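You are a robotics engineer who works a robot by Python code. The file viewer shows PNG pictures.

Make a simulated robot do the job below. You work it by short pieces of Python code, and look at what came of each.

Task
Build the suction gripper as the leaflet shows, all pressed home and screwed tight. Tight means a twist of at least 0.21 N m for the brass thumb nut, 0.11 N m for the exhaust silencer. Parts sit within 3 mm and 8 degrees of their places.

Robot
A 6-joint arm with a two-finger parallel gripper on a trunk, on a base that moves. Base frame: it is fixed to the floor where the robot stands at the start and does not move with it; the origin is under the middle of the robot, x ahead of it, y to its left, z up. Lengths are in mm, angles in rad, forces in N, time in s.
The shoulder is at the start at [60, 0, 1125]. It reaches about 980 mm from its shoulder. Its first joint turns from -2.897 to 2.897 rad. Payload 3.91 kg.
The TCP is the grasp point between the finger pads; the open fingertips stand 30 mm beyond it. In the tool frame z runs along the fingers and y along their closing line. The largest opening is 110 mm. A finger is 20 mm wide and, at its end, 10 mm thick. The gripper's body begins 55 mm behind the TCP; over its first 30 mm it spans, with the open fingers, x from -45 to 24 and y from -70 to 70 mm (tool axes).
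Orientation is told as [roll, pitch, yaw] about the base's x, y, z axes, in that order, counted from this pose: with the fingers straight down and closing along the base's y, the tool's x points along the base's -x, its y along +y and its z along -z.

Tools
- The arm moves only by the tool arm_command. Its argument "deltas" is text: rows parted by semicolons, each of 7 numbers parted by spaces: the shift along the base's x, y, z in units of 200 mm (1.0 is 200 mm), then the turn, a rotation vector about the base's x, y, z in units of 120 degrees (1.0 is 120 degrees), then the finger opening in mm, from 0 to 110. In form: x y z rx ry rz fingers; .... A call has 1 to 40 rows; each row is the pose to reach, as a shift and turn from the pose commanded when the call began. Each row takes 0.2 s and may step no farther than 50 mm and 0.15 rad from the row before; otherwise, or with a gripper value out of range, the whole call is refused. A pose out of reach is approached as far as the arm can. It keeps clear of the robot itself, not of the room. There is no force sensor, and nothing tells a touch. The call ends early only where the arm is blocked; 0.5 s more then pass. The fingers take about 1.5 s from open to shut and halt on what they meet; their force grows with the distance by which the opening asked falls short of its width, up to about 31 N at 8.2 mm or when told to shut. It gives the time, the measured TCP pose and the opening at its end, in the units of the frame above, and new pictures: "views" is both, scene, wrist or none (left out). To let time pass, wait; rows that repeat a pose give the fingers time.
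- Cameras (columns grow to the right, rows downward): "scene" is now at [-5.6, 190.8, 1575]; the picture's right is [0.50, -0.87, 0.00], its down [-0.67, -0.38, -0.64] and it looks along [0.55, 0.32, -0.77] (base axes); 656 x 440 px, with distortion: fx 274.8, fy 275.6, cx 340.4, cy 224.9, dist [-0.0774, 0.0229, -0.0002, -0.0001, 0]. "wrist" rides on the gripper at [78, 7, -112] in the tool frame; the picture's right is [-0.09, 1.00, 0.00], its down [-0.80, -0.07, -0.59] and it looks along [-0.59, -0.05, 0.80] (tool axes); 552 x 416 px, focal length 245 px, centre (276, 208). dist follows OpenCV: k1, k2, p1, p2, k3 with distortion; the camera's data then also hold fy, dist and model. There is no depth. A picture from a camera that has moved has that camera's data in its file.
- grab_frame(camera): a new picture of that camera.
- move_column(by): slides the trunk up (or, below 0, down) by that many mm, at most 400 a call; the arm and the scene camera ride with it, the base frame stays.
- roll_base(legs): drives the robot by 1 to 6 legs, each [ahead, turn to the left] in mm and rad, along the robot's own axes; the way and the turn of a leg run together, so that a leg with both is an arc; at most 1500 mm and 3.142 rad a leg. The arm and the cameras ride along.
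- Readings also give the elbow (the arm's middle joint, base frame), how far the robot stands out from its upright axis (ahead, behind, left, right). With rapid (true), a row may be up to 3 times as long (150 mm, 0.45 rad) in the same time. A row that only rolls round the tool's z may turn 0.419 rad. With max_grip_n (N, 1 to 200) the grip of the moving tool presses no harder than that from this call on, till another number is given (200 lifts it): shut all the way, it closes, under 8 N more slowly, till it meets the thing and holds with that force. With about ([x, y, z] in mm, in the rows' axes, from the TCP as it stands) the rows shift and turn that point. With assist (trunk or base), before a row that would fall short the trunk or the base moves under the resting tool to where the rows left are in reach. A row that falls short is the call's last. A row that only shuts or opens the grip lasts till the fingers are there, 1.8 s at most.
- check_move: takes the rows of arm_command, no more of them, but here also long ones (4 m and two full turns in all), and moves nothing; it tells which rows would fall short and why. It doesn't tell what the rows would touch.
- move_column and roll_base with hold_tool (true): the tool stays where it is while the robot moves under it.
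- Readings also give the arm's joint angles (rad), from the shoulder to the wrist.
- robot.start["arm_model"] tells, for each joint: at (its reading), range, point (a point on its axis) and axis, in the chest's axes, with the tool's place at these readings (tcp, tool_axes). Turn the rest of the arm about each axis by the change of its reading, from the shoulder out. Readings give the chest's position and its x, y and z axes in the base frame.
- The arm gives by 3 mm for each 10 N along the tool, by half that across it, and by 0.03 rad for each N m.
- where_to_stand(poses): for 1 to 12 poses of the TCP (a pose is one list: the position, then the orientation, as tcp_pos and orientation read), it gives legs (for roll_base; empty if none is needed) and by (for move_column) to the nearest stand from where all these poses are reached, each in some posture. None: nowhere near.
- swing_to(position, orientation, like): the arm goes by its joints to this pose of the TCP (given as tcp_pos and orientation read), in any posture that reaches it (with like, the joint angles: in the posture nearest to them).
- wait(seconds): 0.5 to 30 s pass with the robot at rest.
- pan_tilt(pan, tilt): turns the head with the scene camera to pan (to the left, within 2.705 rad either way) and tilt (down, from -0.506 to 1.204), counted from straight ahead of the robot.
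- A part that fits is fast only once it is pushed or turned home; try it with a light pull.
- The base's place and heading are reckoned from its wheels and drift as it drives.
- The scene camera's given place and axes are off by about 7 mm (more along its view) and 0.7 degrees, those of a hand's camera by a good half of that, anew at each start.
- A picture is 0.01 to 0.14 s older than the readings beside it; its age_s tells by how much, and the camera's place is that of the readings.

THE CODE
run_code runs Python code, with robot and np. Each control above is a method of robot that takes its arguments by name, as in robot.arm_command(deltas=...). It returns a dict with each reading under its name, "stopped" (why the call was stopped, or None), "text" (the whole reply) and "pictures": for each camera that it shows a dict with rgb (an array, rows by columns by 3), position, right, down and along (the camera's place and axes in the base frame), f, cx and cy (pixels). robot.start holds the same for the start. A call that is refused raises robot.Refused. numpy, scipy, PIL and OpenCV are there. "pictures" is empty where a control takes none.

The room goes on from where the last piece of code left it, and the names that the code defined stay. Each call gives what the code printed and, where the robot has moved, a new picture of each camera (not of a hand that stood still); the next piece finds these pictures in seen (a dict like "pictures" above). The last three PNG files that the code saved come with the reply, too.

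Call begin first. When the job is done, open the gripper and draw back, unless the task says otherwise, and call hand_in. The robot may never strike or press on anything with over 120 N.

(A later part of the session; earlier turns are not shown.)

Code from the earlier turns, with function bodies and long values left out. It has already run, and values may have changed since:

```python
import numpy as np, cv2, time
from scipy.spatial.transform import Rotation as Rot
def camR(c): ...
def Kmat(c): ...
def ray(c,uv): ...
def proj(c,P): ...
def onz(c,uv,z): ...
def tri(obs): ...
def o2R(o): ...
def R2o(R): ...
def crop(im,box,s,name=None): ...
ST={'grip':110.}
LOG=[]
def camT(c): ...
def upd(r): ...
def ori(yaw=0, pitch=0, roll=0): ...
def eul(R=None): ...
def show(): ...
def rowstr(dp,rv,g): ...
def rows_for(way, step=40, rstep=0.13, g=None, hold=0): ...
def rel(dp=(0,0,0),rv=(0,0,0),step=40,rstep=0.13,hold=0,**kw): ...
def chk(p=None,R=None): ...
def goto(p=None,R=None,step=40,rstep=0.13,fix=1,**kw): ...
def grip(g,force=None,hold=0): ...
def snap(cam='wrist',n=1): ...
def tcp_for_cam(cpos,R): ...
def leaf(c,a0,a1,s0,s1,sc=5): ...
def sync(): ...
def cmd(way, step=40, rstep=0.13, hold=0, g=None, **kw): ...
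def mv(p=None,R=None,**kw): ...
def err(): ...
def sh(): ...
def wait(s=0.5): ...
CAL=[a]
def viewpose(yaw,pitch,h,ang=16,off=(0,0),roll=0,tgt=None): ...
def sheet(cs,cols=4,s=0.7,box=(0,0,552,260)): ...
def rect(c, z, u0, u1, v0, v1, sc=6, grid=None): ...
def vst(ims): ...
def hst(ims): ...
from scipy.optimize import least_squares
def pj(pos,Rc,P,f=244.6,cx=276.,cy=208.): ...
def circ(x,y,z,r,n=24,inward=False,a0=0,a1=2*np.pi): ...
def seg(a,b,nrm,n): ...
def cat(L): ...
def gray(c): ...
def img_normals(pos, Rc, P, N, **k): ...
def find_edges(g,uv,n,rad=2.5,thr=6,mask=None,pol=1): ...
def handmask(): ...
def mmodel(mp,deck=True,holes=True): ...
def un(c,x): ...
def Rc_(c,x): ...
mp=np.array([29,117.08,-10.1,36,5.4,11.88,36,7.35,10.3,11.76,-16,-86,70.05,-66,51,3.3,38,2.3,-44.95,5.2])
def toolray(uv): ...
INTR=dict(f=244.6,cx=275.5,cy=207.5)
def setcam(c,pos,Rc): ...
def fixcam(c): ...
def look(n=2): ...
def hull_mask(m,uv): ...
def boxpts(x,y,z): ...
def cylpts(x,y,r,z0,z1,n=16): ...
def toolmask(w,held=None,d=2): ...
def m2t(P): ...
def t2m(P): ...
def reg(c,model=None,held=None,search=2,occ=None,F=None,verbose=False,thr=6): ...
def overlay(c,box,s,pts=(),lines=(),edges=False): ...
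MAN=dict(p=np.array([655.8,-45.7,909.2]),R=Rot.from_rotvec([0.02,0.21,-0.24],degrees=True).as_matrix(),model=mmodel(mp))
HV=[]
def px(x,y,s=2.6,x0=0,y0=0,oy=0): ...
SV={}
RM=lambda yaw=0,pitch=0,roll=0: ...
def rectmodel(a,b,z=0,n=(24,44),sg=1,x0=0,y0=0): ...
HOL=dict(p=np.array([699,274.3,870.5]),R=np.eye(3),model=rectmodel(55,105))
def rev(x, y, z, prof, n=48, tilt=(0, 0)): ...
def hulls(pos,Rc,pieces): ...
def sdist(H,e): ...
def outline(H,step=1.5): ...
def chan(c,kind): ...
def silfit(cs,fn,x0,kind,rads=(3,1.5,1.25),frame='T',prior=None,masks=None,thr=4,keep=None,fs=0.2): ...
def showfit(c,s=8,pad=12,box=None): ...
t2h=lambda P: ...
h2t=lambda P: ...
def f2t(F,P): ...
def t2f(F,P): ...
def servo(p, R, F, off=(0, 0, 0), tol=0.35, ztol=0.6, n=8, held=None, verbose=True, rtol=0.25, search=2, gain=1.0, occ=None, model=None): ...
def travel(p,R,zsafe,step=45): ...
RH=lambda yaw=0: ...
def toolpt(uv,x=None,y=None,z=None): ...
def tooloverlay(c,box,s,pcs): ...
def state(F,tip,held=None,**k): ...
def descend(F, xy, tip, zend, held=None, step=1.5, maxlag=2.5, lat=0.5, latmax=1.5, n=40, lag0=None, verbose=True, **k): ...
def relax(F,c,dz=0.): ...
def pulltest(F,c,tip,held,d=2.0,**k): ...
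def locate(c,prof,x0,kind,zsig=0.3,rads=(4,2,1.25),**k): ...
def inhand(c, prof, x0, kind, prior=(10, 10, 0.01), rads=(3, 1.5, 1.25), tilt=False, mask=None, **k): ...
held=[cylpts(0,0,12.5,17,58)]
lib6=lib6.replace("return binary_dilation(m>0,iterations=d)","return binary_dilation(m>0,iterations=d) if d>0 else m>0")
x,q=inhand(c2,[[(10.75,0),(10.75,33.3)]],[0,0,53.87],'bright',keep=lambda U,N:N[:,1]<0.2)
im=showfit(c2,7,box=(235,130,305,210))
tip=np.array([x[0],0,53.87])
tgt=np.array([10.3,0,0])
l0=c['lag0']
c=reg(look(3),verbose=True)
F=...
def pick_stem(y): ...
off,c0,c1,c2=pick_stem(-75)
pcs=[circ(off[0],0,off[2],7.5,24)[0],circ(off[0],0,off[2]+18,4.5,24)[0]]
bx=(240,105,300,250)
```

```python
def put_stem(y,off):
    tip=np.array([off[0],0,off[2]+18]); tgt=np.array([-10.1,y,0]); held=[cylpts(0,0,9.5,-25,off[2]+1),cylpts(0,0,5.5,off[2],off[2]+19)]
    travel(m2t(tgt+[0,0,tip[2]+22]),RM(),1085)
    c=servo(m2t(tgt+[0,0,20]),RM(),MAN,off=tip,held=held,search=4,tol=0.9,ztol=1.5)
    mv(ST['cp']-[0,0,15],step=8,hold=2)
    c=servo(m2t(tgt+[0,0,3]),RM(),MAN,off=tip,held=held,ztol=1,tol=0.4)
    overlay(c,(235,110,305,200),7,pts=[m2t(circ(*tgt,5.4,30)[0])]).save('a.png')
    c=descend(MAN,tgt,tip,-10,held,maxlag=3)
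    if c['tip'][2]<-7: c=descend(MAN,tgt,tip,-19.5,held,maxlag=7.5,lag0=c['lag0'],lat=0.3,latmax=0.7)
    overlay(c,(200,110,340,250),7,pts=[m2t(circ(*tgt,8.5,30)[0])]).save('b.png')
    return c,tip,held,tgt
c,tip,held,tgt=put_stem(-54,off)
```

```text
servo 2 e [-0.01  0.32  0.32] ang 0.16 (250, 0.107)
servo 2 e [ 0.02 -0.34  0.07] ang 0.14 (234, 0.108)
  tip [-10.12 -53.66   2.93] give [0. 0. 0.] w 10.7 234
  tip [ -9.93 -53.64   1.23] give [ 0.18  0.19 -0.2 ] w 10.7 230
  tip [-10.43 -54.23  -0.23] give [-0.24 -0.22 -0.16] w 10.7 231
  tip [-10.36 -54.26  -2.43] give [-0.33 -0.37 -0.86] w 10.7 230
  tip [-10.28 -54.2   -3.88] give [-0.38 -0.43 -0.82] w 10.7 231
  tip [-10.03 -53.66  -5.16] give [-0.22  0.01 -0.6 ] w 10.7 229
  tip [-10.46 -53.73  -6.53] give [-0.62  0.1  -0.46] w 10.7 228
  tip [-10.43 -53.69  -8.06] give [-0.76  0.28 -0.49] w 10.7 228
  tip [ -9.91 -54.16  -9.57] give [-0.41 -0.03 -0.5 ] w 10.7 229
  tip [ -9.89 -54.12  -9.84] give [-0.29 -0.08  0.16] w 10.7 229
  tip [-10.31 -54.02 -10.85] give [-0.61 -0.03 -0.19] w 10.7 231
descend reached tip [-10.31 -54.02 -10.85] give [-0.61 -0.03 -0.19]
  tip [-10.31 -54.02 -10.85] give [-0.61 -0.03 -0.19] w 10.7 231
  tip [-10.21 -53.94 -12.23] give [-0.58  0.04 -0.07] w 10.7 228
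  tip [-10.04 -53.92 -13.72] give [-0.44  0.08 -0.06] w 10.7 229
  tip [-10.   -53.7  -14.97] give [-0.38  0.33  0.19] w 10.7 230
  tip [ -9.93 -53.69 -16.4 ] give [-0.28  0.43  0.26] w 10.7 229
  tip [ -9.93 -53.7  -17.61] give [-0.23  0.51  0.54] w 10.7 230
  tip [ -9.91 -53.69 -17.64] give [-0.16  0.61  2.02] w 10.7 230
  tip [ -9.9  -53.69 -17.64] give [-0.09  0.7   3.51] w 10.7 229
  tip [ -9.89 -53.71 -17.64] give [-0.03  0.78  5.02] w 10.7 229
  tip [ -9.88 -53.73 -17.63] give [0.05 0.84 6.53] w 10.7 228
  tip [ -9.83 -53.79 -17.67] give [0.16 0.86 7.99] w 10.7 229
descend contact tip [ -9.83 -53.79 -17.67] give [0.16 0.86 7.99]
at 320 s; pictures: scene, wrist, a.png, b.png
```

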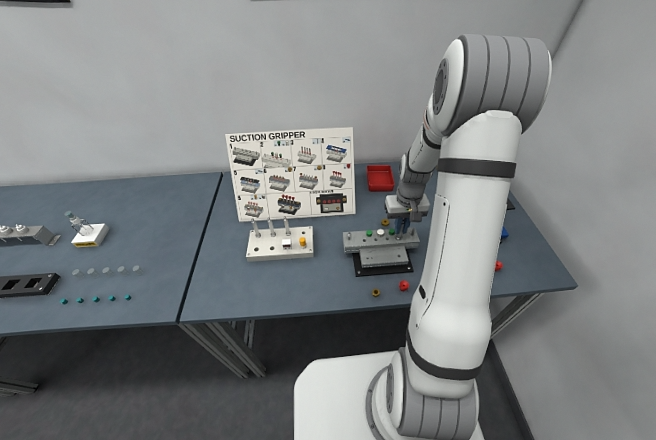

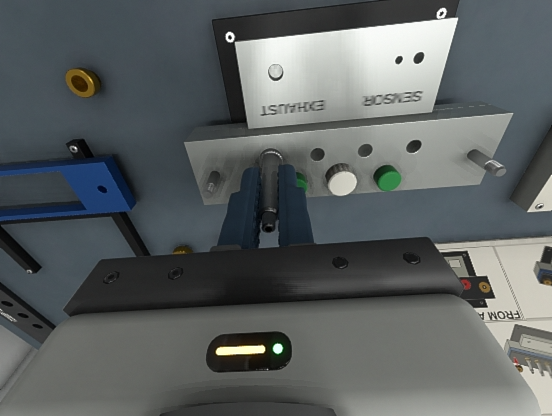

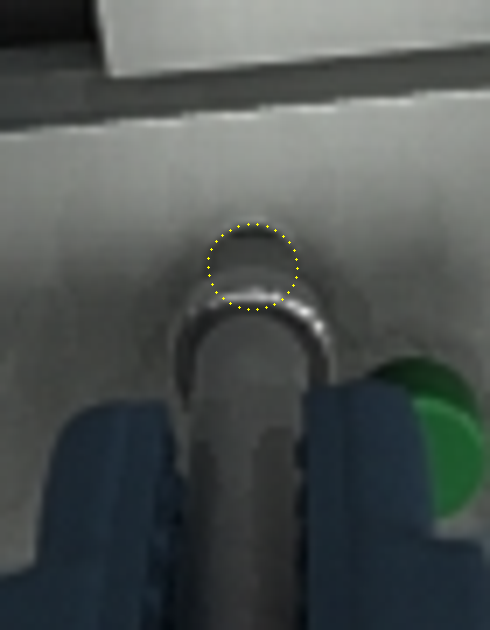

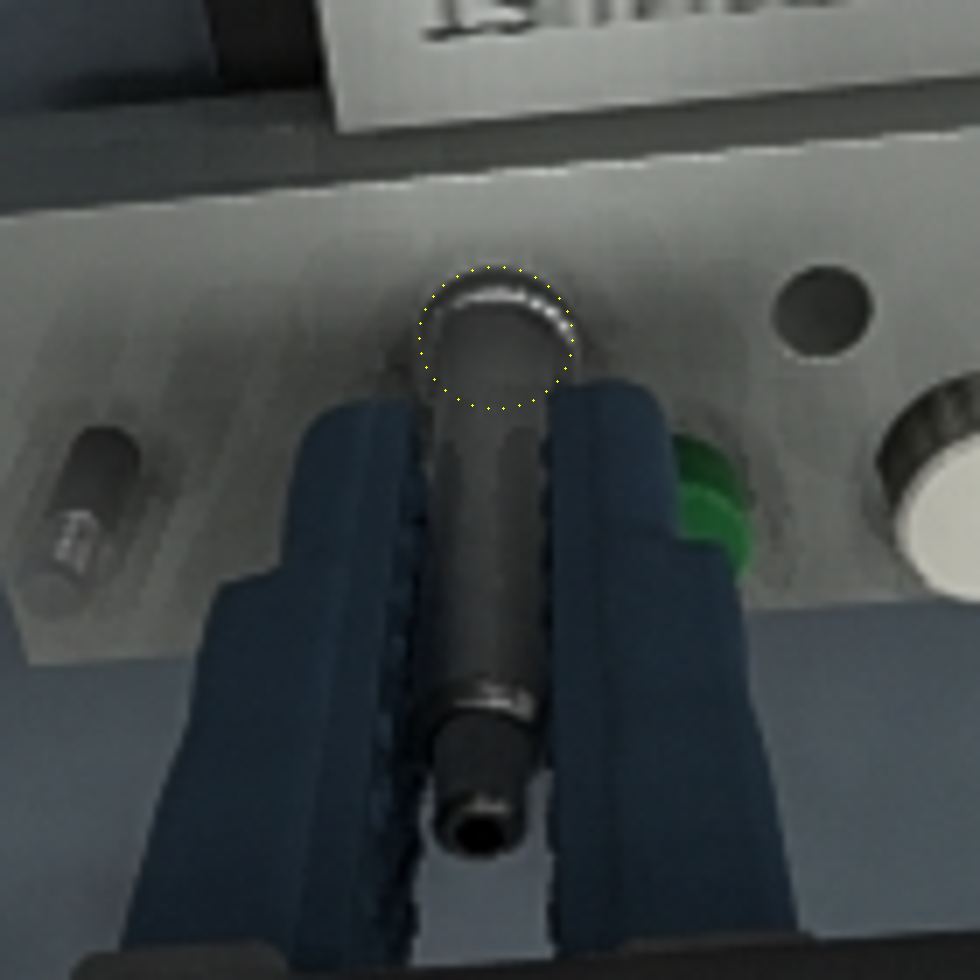

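```python
l0=c['lag0']
c=pulltest(MAN,c,tip,held)
c=descend(MAN,tgt,tip,-19.5,held,maxlag=2.5,lag0=l0,lat=0.5)
```

```text
pull: rose 0.79 give [-0.4   0.12 -1.21]
  tip [-10.24 -53.67 -16.88] give [-0.4   0.12 -1.21] w 10.7 229
  tip [-10.4  -53.71 -17.04] give [-0.64  0.25  0.13] w 10.7 227
  tip [-10.43 -53.7  -17.63] give [-0.81  0.41  1.04] w 10.7 229
  tip [-10.42 -53.69 -17.65] give [-0.97  0.56  2.52] w 10.7 229
descend contact tip [-10.42 -53.69 -17.65] give [-0.97  0.56  2.52]
at 324 s; pictures: scene, wrist
```

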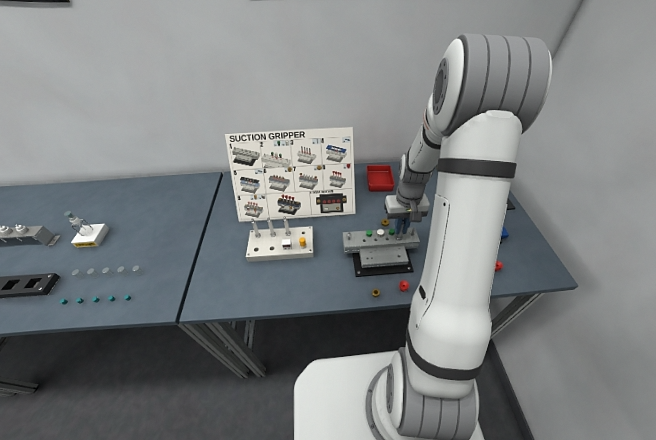

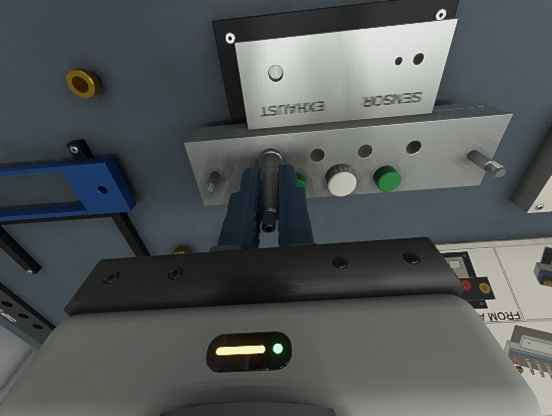

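```python
def finish_stem(c,y):
    relax(MAN,c,-0.5); grip(20,hold=1); mv(ST['cp']+[0,0,60],step=12,hold=1)
    MAN['occ']+= [cylpts(-10.1,y,9.5,0,6),cylpts(-10.1,y,6.5,0,81)]
finish_stem(c,-54)
off,c0,c1,c2=pick_stem(-25)
pcs=[circ(off[0],0,off[2],8.5,24)[0],circ(off[0],0,off[2]+18,4.5,24)[0]]
hst([crop(c1,bx,5),tooloverlay(c2,bx,5,pcs)]).save('c.png')
assert 10<ST['w']<12
c,tip,held,tgt=put_stem(-18,off)
```

```text
servo 1 e [ 0.74 -0.13  0.16] ang 0.15 (130, 0.092)
servo 7 e [ 0.18 -0.    0.12] ang 0.18 (107, 0.076)
w 10.9
reg (109, 0.069) d [ 0.63 -0.08  0.09 -0.01 -0.12  0.1 ]
collar underside in tool [ 0.067  0.164 59.636] ypr [ 0.054  0.087 -0.158]
w 10.9
servo 1 e [-0.    0.43 -0.25] ang 0.22 (220, 0.101)
servo 8 e [-0.39 -0.27 -0.07] ang 0.24 (204, 0.104)
  tip [ -9.71 -17.72   3.07] give [0. 0. 0.] w 10.9 204
  tip [ -9.59 -17.7    1.62] give [0.31 0.16 0.05] w 10.9 205
  tip [-10.3  -17.65   0.1 ] give [-0.15  0.36  0.03] w 10.9 204
  tip [-10.17 -17.64  -1.36] give [-0.11  0.54  0.07] w 10.9 203
  tip [-10.34 -18.18  -1.72] give [-0.32  0.18  1.21] w 10.9 203
  tip [-10.34 -18.18  -4.13] give [-0.44  0.09  0.3 ] w 10.9 204
  tip [-10.14 -18.18  -6.36] give [-0.36  0.   -0.43] w 10.9 203
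  tip [-10.08 -18.16  -7.85] give [-0.32 -0.06 -0.42] w 10.9 204
  tip [-10.31 -18.08 -10.09] give [-0.54 -0.07 -1.16] w 10.9 203
descend reached tip [-10.31 -18.08 -10.09] give [-0.54 -0.07 -1.16]
  tip [-10.31 -18.08 -10.09] give [-0.54 -0.07 -1.16] w 10.9 203
  tip [-10.22 -18.06 -11.56] give [-0.51 -0.07 -1.13] w 10.9 205
  tip [-10.11 -18.24 -12.93] give [-0.44 -0.27 -1.  ] w 10.9 204
  tip [ -9.93 -18.22 -14.45] give [-0.26 -0.32 -1.02] w 10.9 203
  tip [ -9.87 -18.21 -14.89] give [-0.15 -0.38  0.04] w 10.9 203
  tip [-10.36 -18.09 -16.97] give [-0.57 -0.32 -0.54] w 10.9 204
  tip [-10.37 -18.08 -17.68] give [-0.66 -0.33  0.24] w 10.9 203
  tip [-10.36 -18.07 -17.7 ] give [-0.73 -0.34  1.72] w 10.9 204
  tip [-10.35 -18.06 -17.7 ] give [-0.8  -0.36  3.22] w 10.9 204
  tip [-10.35 -18.06 -17.7 ] give [-0.87 -0.38  4.73] w 10.9 204
  tip [-10.34 -18.1  -17.7 ] give [-0.94 -0.44  6.23] w 10.9 204
  tip [-10.4  -18.09 -17.7 ] give [-1.07 -0.45  7.73] w 10.9 202
descend contact tip [-10.4  -18.09 -17.7 ] give [-1.07 -0.45  7.73]
at 367 s; pictures: scene, wrist, c.png, a.png, b.png
```

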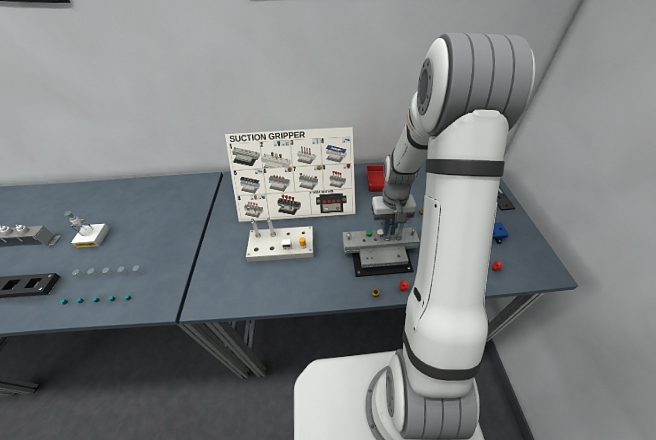

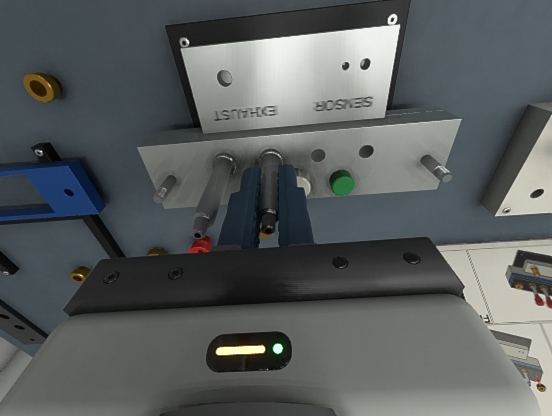

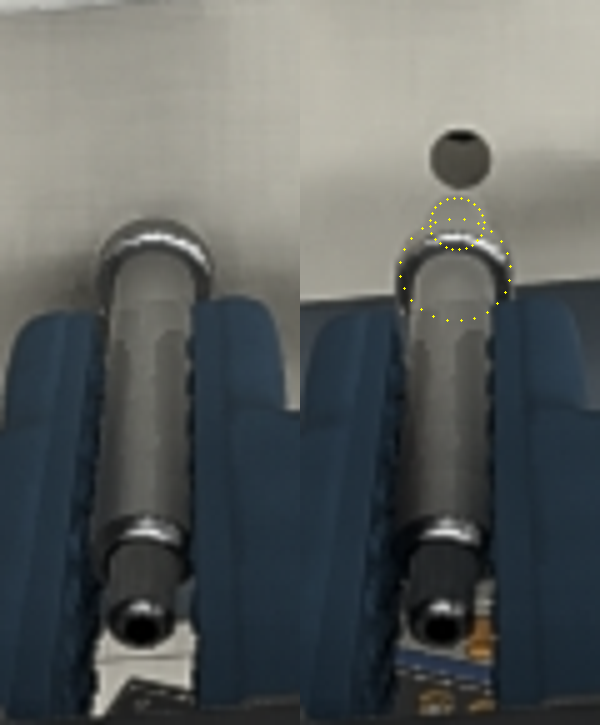

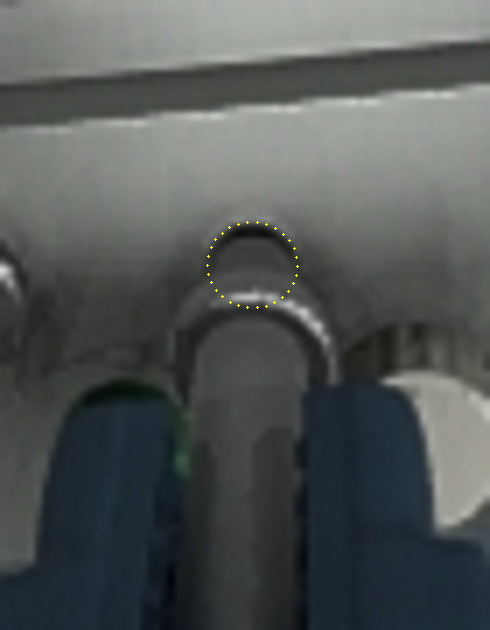

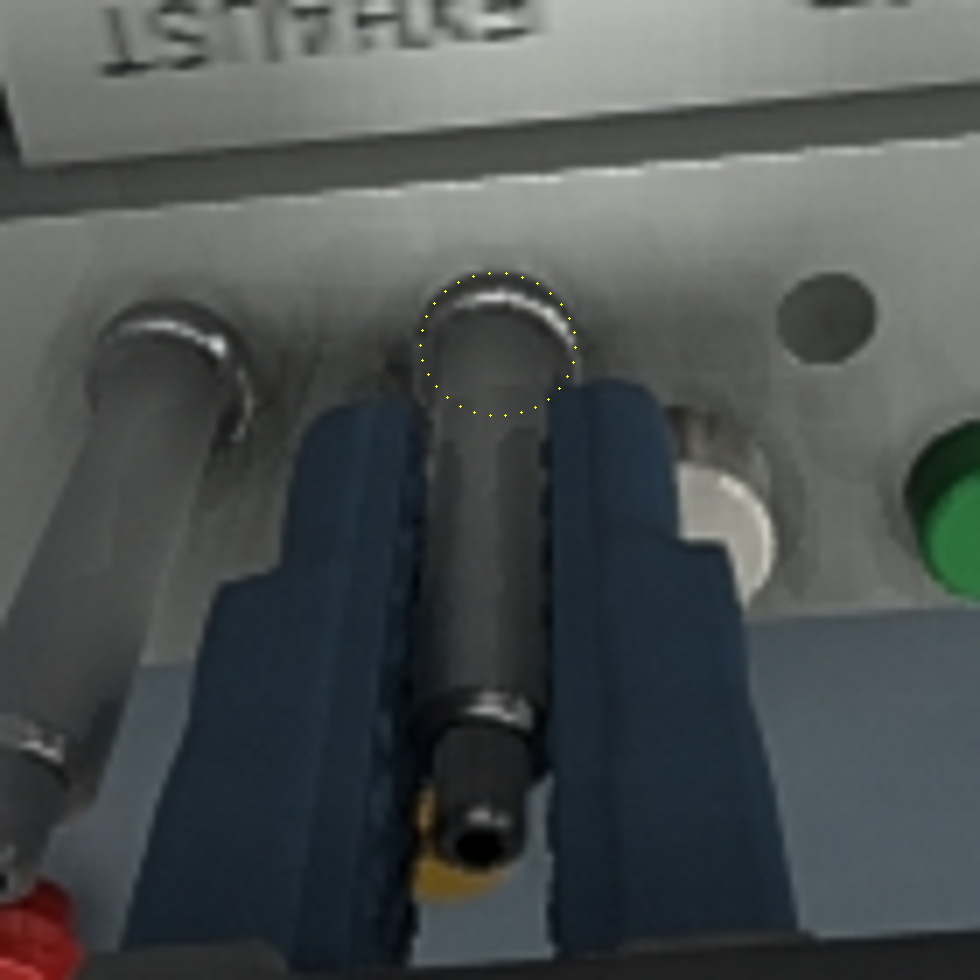

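```python
finish_stem(c,-18)
import io, contextlib
def quiet(f,*a,**k):
    b=io.StringIO()
    try:
        with contextlib.redirect_stdout(b): r=f(*a,**k)
    finally: print('\n'.join(l for l in b.getvalue().splitlines() if not l.startswith('  ')))
    return r
for yh,ym in ((25,18),(75,54)):
    off,c0,c1,c2=quiet(pick_stem,yh)
    assert 10<ST['w']<12 and abs(off[0])<1.5
    c,tip,held,tgt=quiet(put_stem,ym,off)
    assert c['tip'][2]<-17.2
    finish_stem(c,ym)
grip(60)
mv(m2t([-20,0,150]),RM(0,15),hold=2); c=reg(look(3),verbose=True); crop(c,(110,40,440,230),4.5,'a.png')
```

```text
servo 5 e [-0.12 -0.65  0.57] ang 0.24 (132, 0.09)
servo 2 e [ 0.31 -0.27  0.12] ang 0.23 (110, 0.091)
w 11.1
reg (113, 0.073) d [-0.56  0.08 -0.61  0.01 -0.12  0.05]
collar underside in tool [-0.524 -0.208 59.893] ypr [ 0.06  -0.012 -0.242]
w 11.1
servo 1 e [-0.06  0.45  0.93] ang 0.24 (198, 0.109)
servo 4 e [0.02 0.13 0.15] ang 0.24 (182, 0.111)
descend reached tip [-10.5   18.24 -10.78] give [-0.66  0.46 -0.46]
descend contact tip [ -9.85  18.29 -17.73] give [0.21 1.19 7.58]
servo 1 e [-0.77 -0.25  0.18] ang 0.02 (130, 0.093)
servo 1 e [ 0.03  0.43 -0.16] ang 0.03 (105, 0.104)
w 10.9
reg (107, 0.092) d [ 0.86  0.22  0.58 -0.03  0.   -0.01]
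collar underside in tool [ 0.124  0.458 59.965] ypr [-0.006 -0.036  0.035]
w 10.8
servo 0 e [ 0.72 -0.42 -0.84] ang 0.31 (167, 0.111)
servo: big error [ 0.329 -0.115 -9.887]
servo 0 e [ 0.33 -0.11 -9.89] ang 0.45 (169, 0.124)
descend contact tip [-10.08  54.12   3.05] give [0.08 0.69 3.08]
Traceback (most recent call last):
  File "code48", line 13, in <module>
    assert c['tip'][2]<-17.2
           ^^^^^^^^^^^^^^^^^
AssertionError
at 434 s; pictures: scene, wrist, a.png, b.png
```

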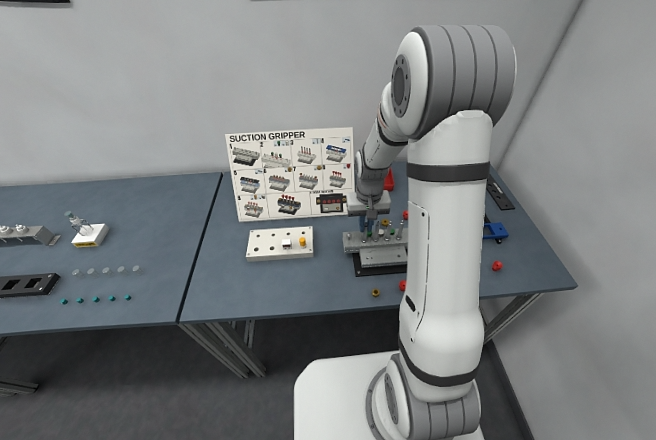

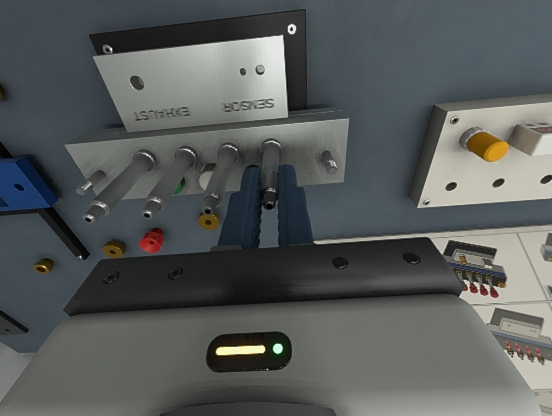

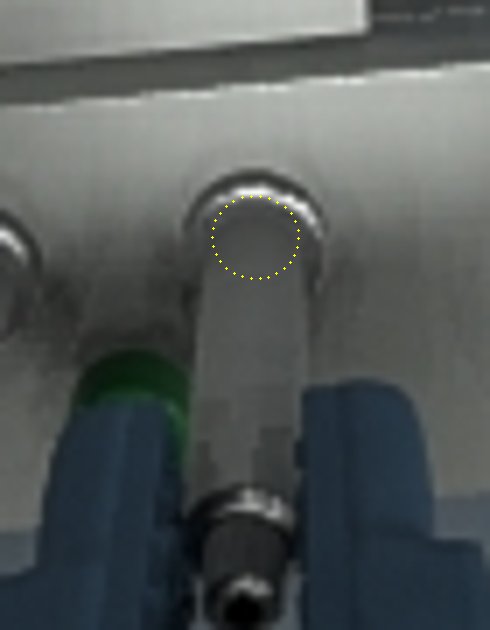

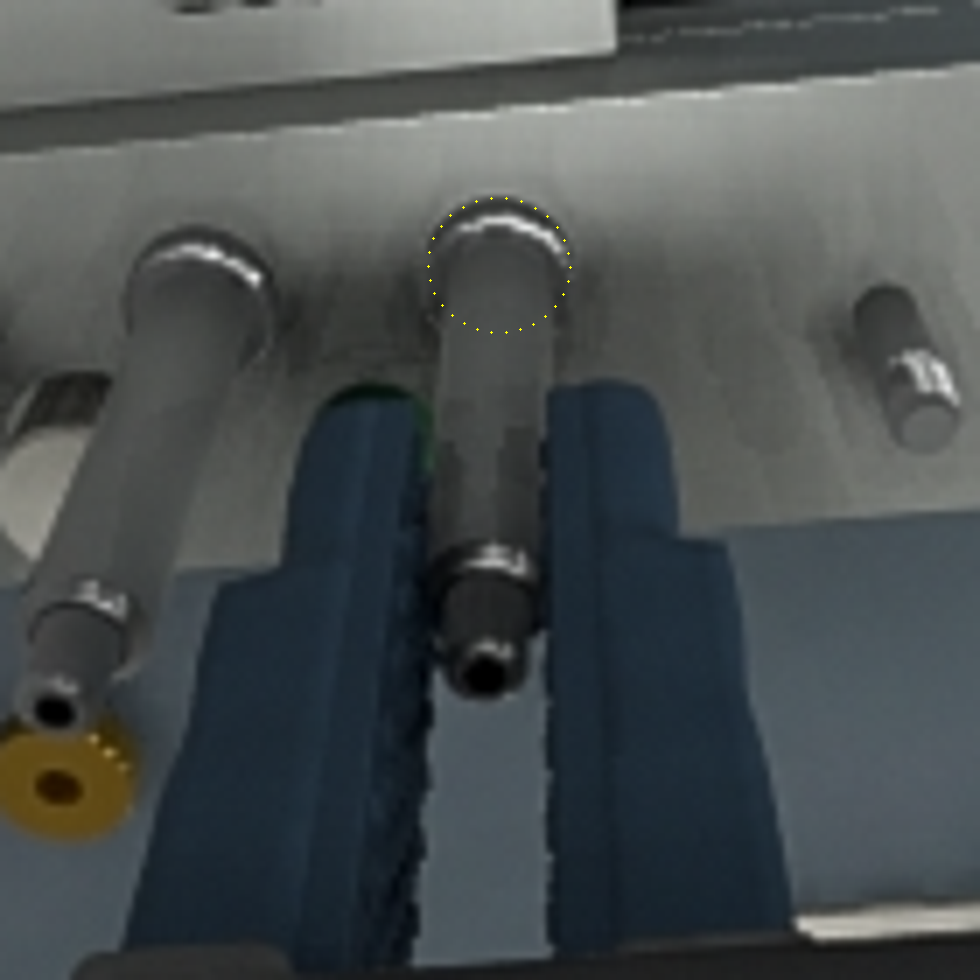

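```python
print('lag0',c['lag0'],'lag',c['lag'])
mv(ST['cp']+MAN['R']@(c['lag']-[0,0,0.8]),step=4,hold=2)
cs=state(MAN,tip,held); print(cs['tip'],cs['lag'])
ids=[c1['id'],c2['id']]+list(range(c2['id']+1,c2['id']+5))+[cs['id']]
for i in ids:
    k=LOG[i]; print(i,k['w'],t2m(k['vp']).round(1),t2m(k['cp']).round(1))
hst([crop(LOG[i],(245,100,295,250),4.5) for i in ids]).save('a.png')
```

```text
lag0 [-0.298  0.121  5.884] lag [-0.216  0.811  8.963]
[-10.05   54.709   3.111] [0.026 0.586 0.858]
367 10.9 [ 69.9 395.   24.6] [ 70.1 393.1  24. ]
368 10.8 [ 69.2 395.6  77.6] [ 69.9 393.1  78. ]
369 10.8 [-11.1  54.4  98.8] [-10.1  54.  100. ]
370 10.8 [-10.9  54.2  90.8] [-10.  54.  85.]
371 10.8 [-10.9  54.2  90.8] [-10.  54.  85.]
372 10.8 [-10.9  54.2  90.4] [-9.9 53.9 83.5]
382 10.8 [-9.9 55.4 81.1] [-10.   54.1  80.2]
at 435 s; pictures: scene, wrist, a.png
```

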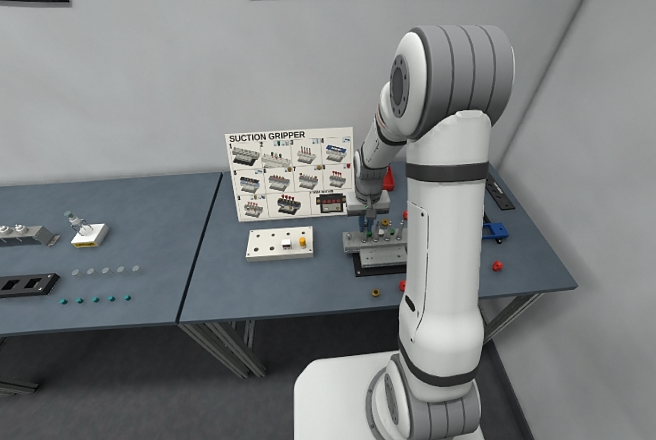

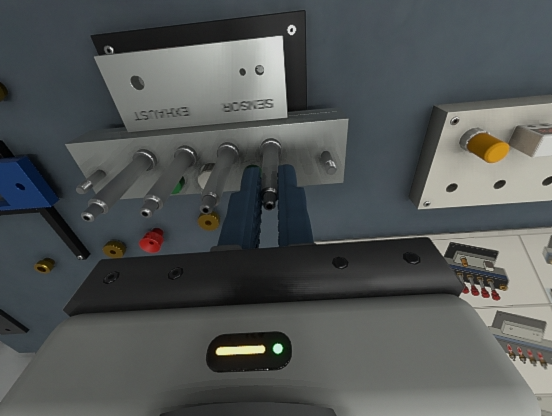

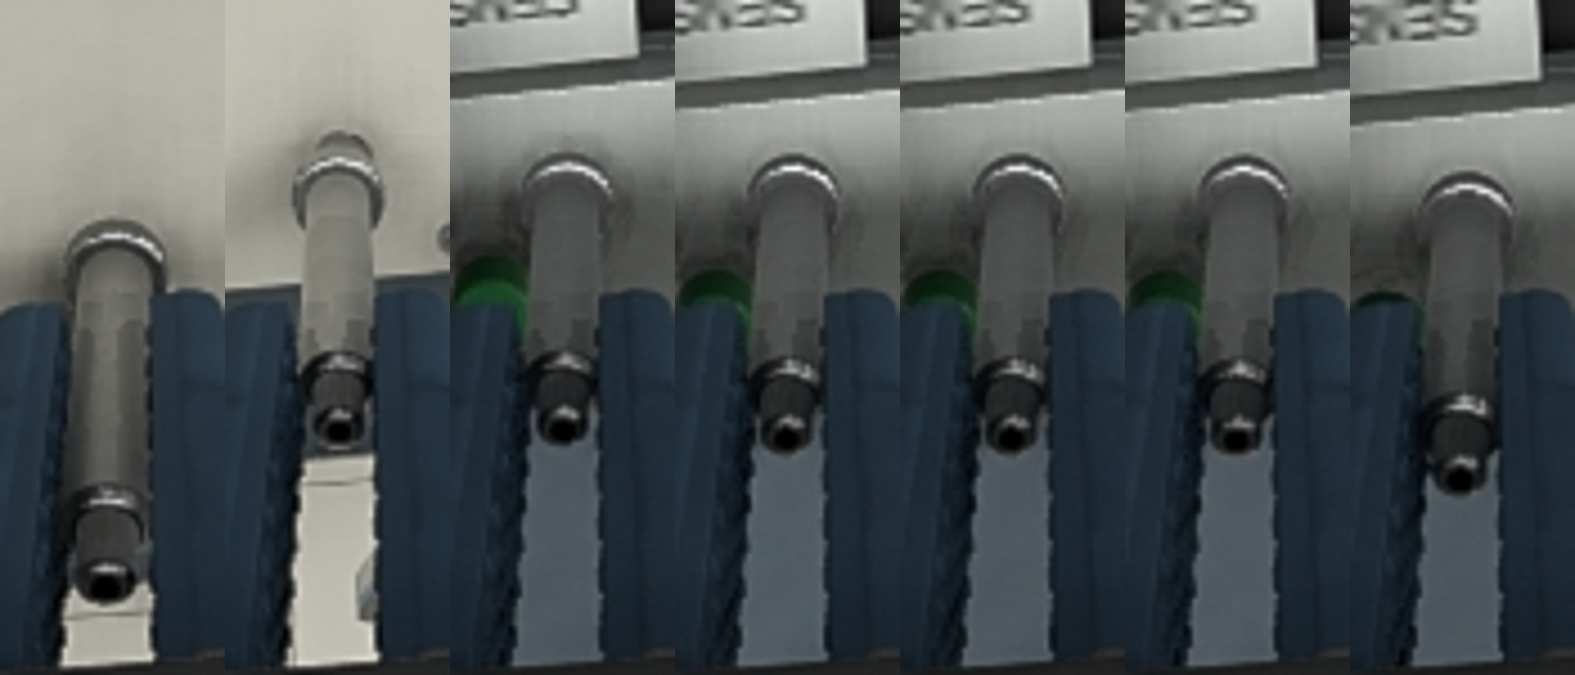

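```python
mv(ST['cp']+[0,-0.8,0],hold=2)
grip(20,hold=1); mv(ST['cp']+[0,0,50],step=12,hold=1)
MAN['occ']+= [cylpts(-10.1,54,9.5,0,6),cylpts(-10.1,54,6.5,0,81)]
grip(110)
AV=[]
for args in [(0,0,270,10),(0,30,260,14),(60,10,290,14),(-60,10,290,14)]:
    p,R=viewpose(*args,tgt=m2t([-10,0,20])); print(t2m(p).round())
    mv(p,R,hold=2); AV.append(reg(look(3),search=4,verbose=True))
vst([overlay(c,(110,0,440,230),3.5,pts=[m2t([[-10.1,y,80] for y in (-54,-18,18,54)]),m2t(np.vstack([circ(-10.1,y,0,8.5,16)[0] for y in (-54,-18,18,54)]))]) for c in AV[:2]]).save('a.png')
vst([overlay(c,(110,0,440,230),3.5,pts=[m2t([[-10.1,y,80] for y in (-54,-18,18,54)]),m2t(np.vstack([circ(0,y,30,3.5,12)[0] for y in (-99,99)]))]) for c in AV[2:]]).save('b.png')
```

```text
[ 21.  -7. 174.]
reg (164, 0.092) d [-0.3  -0.12 -0.38 -0.   -0.   -0.06]
[-68.  -7. 149.]
reg (145, 0.101) d [ 0.68 -0.32  1.04  0.13 -0.01  0.01]
[-15. -22. 188.]
reg (162, 0.061) d [ 0.17 -0.31  0.48  0.01 -0.   -0.02]
[-28.  15. 188.]
reg (160, 0.054) d [ 0.04 -2.11 -0.15 -0.03  0.   -0.01]
at 449 s; pictures: scene, wrist, a.png, b.png
```

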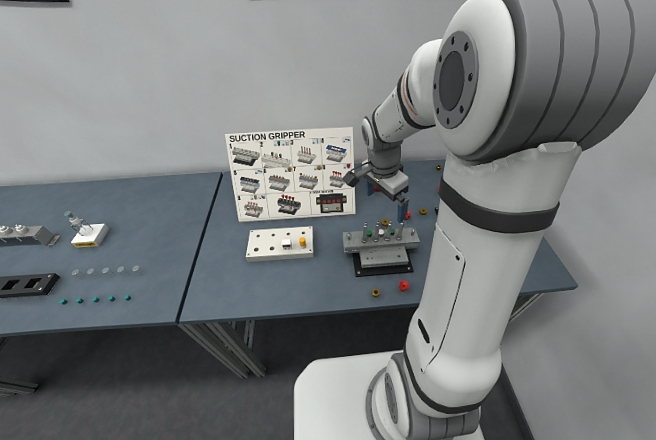

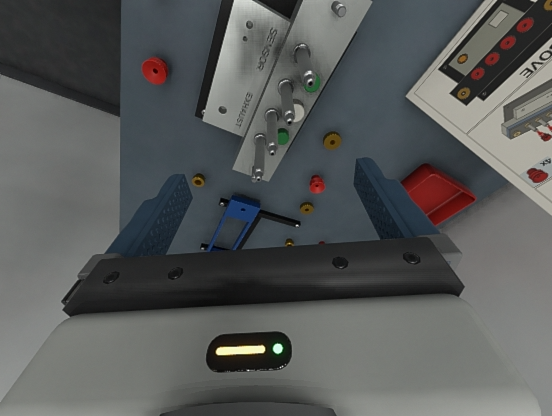

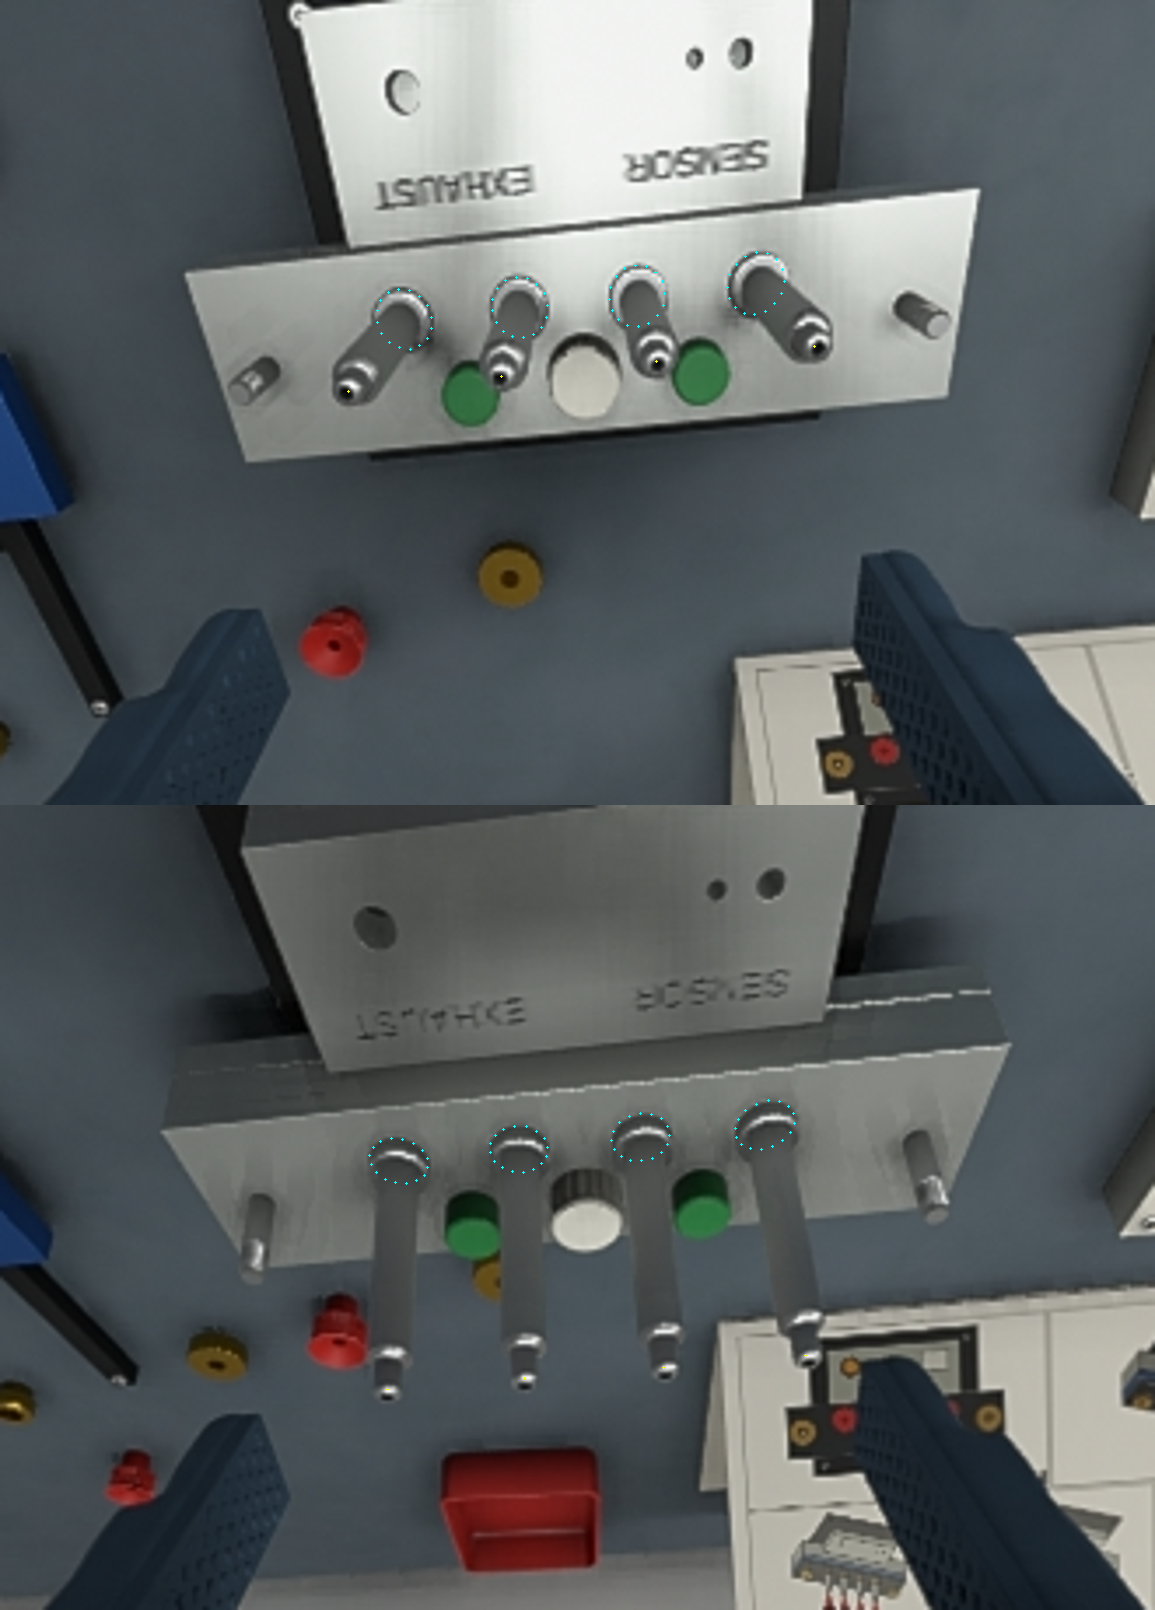

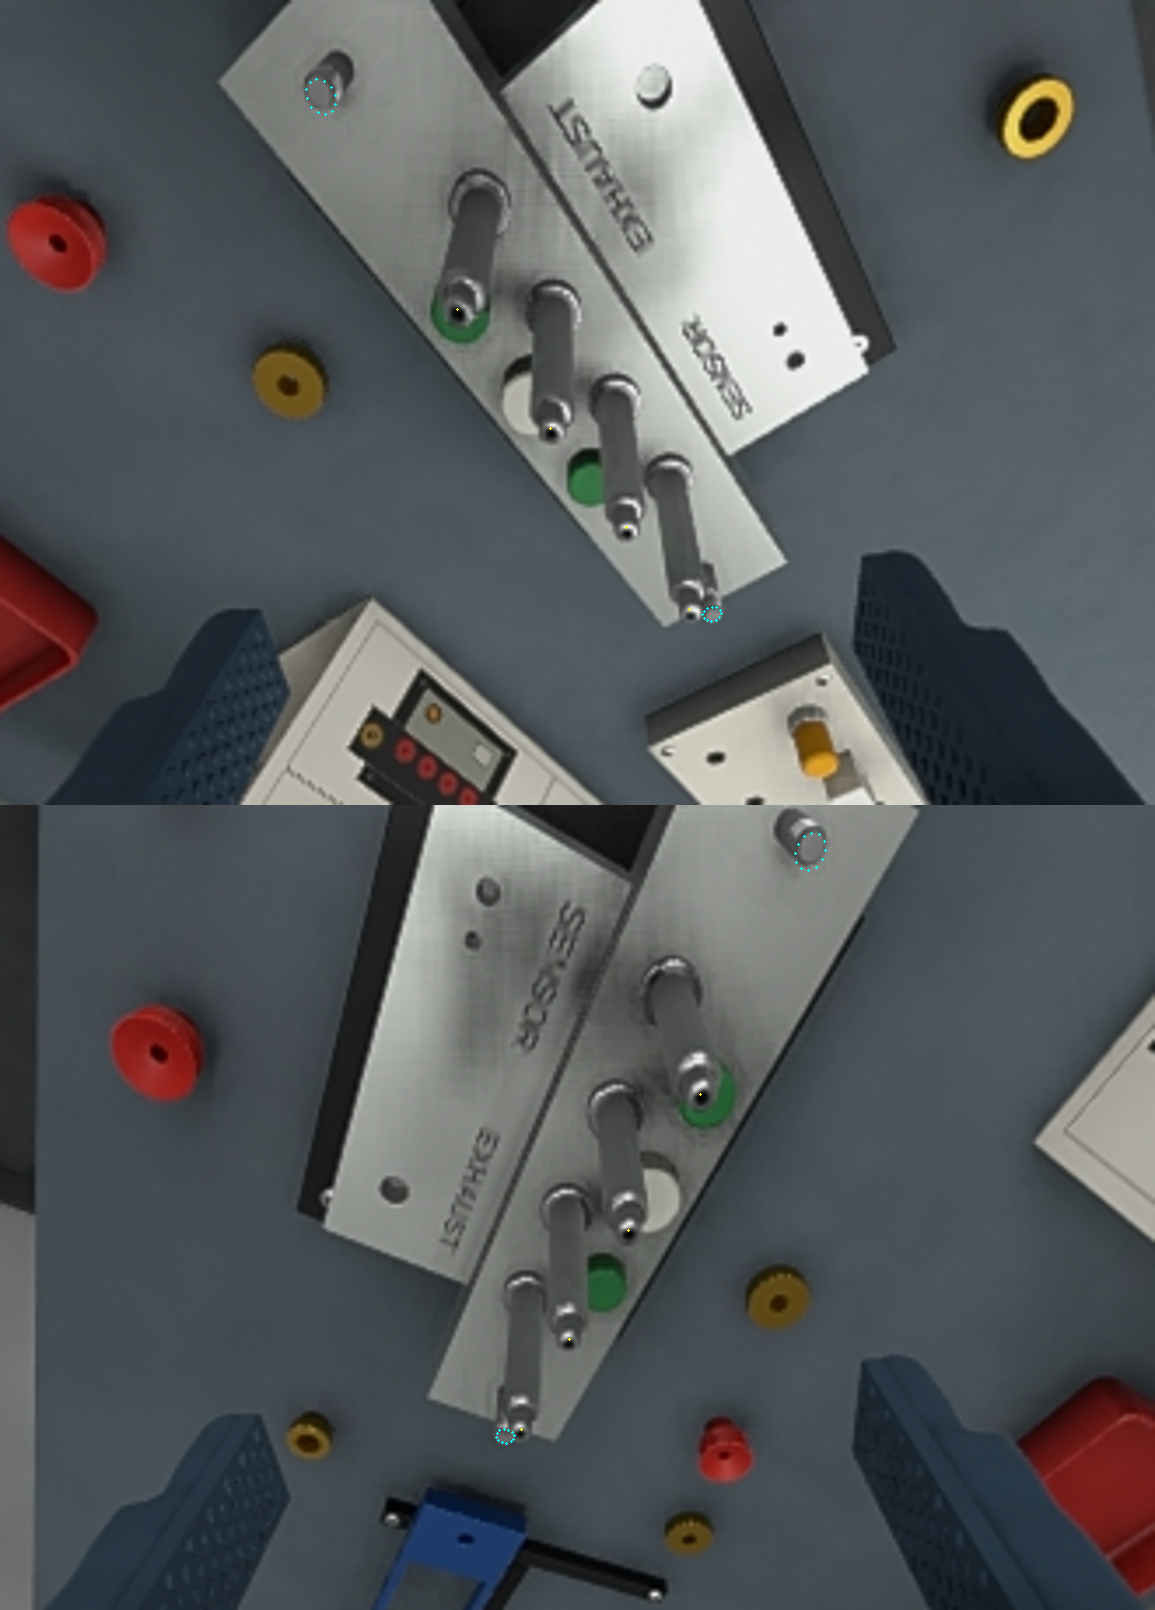

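```python
BV=[]
for i,args in enumerate([(0,0,250,8),(45,0,260,12),(90,0,280,16),(90,15,260,16)]):
    p,R=viewpose(*args,tgt=[677,-376,877]); print(p,chk(p,R)['text'])
    if i==0: travel(p,R,1090)
    else: mv(p,R,hold=1)
    wait(); BV.append(look(3))
BV+=[fixcam(SV[k]) for k in ('blue','blue2','filt')]
vst([rect(c,877,635,720,-505,-245,5,10) for c in BV[:3]]).save('a.png')
```

```text
[ 720.207 -383.    1012.567] every row is in reach
[ 698.88  -364.02  1019.318] every row is in reach
[ 684.    -375.178 1034.153] every row is in reach
[ 684.    -405.58  1011.868] every row is in reach
at 459 s; pictures: scene, wrist, a.png
```

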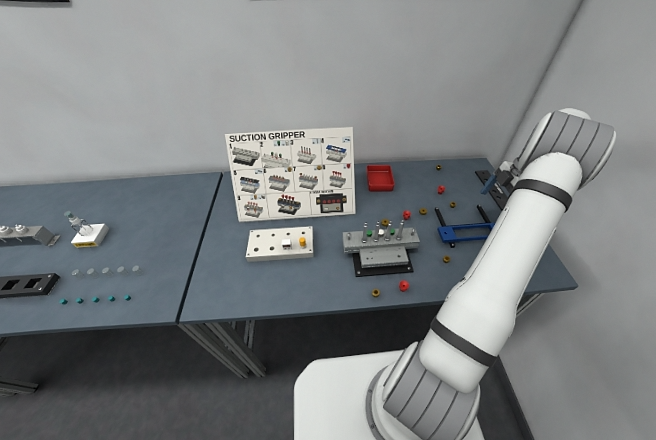

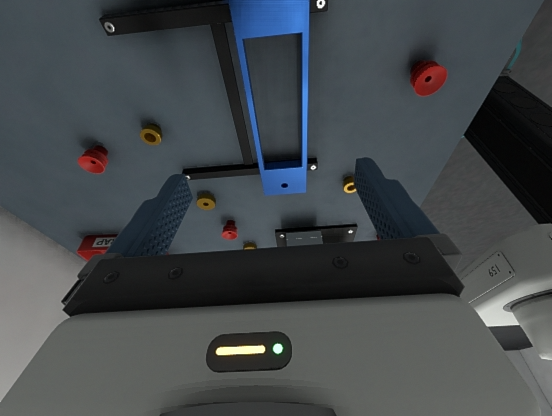

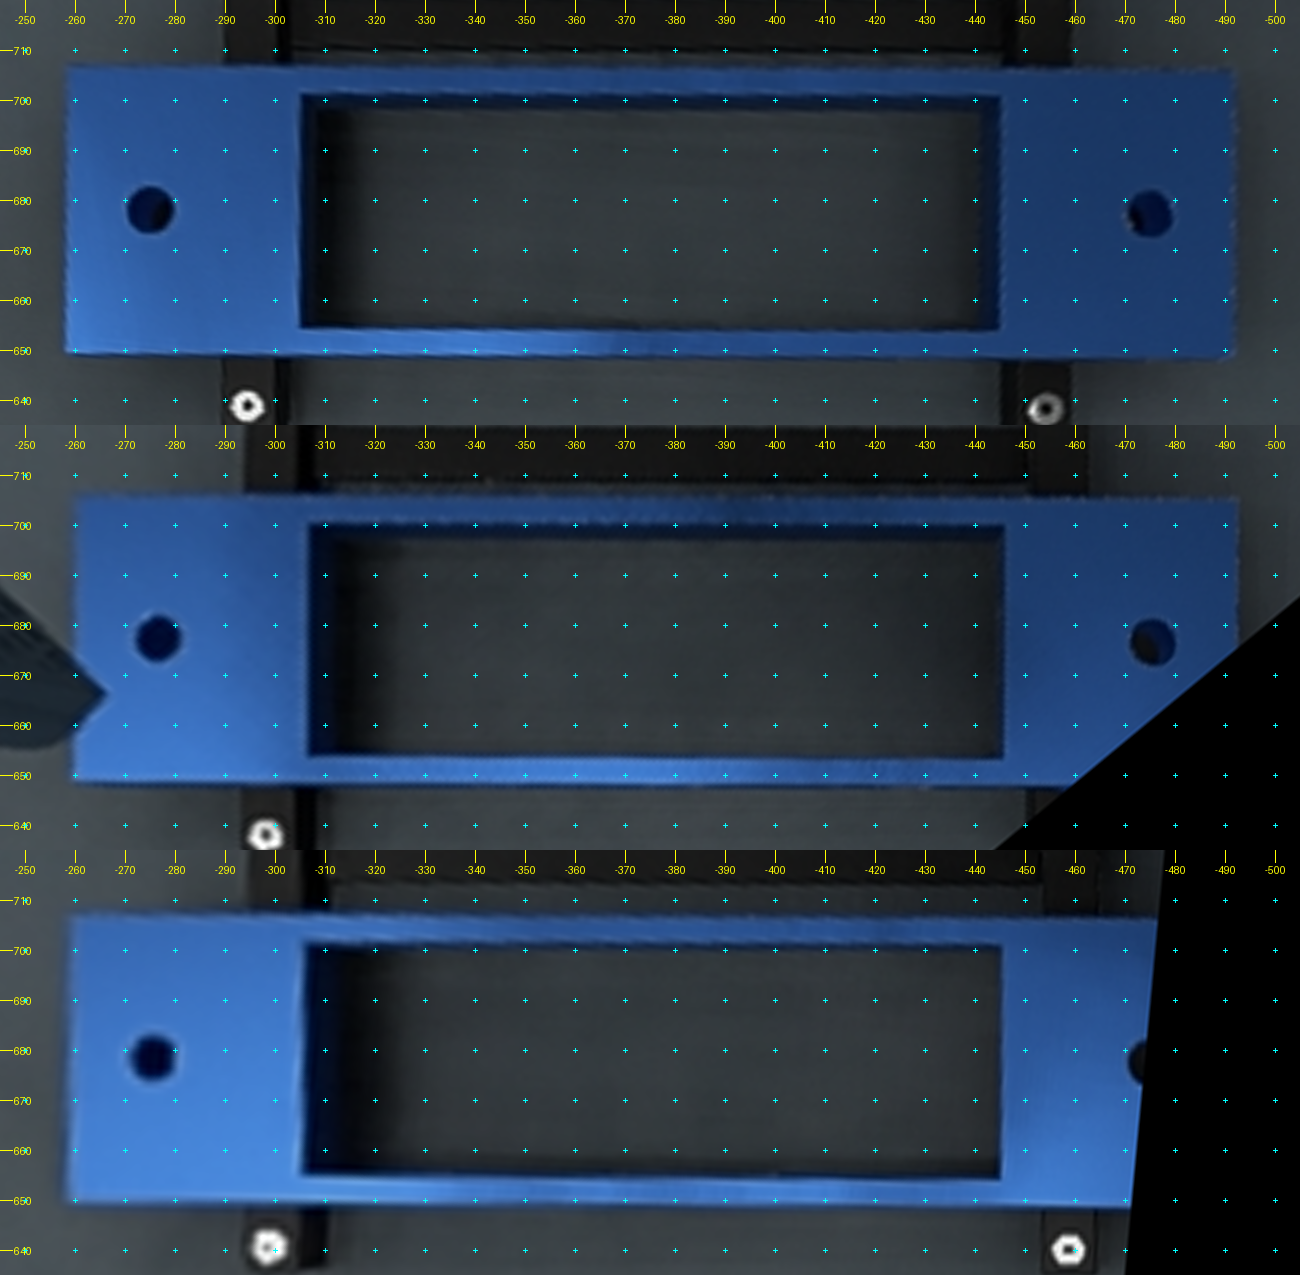

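```python
cs=[reg(CAL[i],occ=[],model=mmodel(mp)) for i in (0,1,2,3,7,11,13)]
ims=[]
for y in (100,-100):
    x,q=silfit(cs,lambda x:[m2t(p) for p in rev(x[0],x[1],0,[[(x[2],0),(x[2],x[3]-1),(x[2]-0.8,x[3])]])],[0,y,4,29.5],'any',rads=(2,1.25,1)); print(x,q)
    ims.append(hst([showfit(c,5,6) for c in cs]))
vst(ims).save('a.png')
lib6=lib6.replace("g=gray(c); Rc=camR(c); mask=","g=gray(c) if 'chan' not in F else chan(c,F['chan']); Rc=camR(c); mask="); open('lib6.py','w').write(lib6); exec(lib6)
def framemodel(a=29,b=117,wa=23.3,wb=70,hy=100,hr=4.8):
    return cat([rectmodel(a,b,n=(16,60)),rectmodel(wa,wb,n=(16,40),sg=-1),circ(0,hy,0,hr,16),circ(0,-hy,0,hr,16)])
BLU=dict(p=np.array([677.5,-375.4,877]),R=Rot.from_euler('z',-0.3,degrees=True).as_matrix(),model=framemodel(),chan='B')
for c in BV: reg(c,F=BLU,search=3,verbose=True)
def refit_model(cs,F,fn,x0,rad=1.5):
    P,N=fn(x0); E=[]
    for c in cs:
        uv,n=img_normals(c['position'],camR(c),f2t(F,P),N@F['R'].T,**INTR); e,ok,m=find_edges(chan(c,F.get('chan','bright')),uv,n,rad,mask=c['mask']); E.append((e,n,ok))
    res=lambda x:np.concatenate([((pj(c['position'],camR(c),f2t(F,fn(x)[0]),**INTR)-e)*n).sum(1)[ok] for c,(e,n,ok) in zip(cs,E)])
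    so=least_squares(res,x0,loss='soft_l1',f_scale=0.15); return so.x,np.median(np.abs(so.fun))
print(refit_model(BV,BLU,lambda x:framemodel(*x),[29,117,23.3,70,100,4.8]))
c=BV[5]
overlay(c,(150,0,420,190),5,pts=[f2t(BLU,BLU['model'][0]),f2t(BLU,BLU['model'][0]-[0,0,14])]).save('b.png')
```

```text
[  0.134 100.208   3.858  29.163] (260, 0.121)
[   0.034 -100.297    3.906   28.986] (279, 0.136)
reg (296, 0.209) d [-0.16 -0.82  0.2   0.25 -0.01 -0.04]
reg (270, 0.159) d [ 0.35  0.61  1.43  0.01 -0.   -0.09]
reg (259, 0.182) d [-0.4  -0.07  0.66  0.01 -0.   -0.05]
reg (251, 0.238) d [-0.98  0.45  1.6  -0.02  0.   -0.07]
reg (296, 0.157) d [-0.56  0.72  0.5   0.2   0.03 -0.05]
reg (292, 0.144) d [ 0.05  0.72  0.84  0.11 -0.04 -0.01]
reg (188, 0.165) d [ 0.45 -0.71  0.22 -0.22  0.01 -0.01]
(array([ 28.898, 117.015,  23.554,  69.988,  99.982,   4.505]), np.float64(0.1351301748270171))
at 459 s; pictures: a.png, b.png
```

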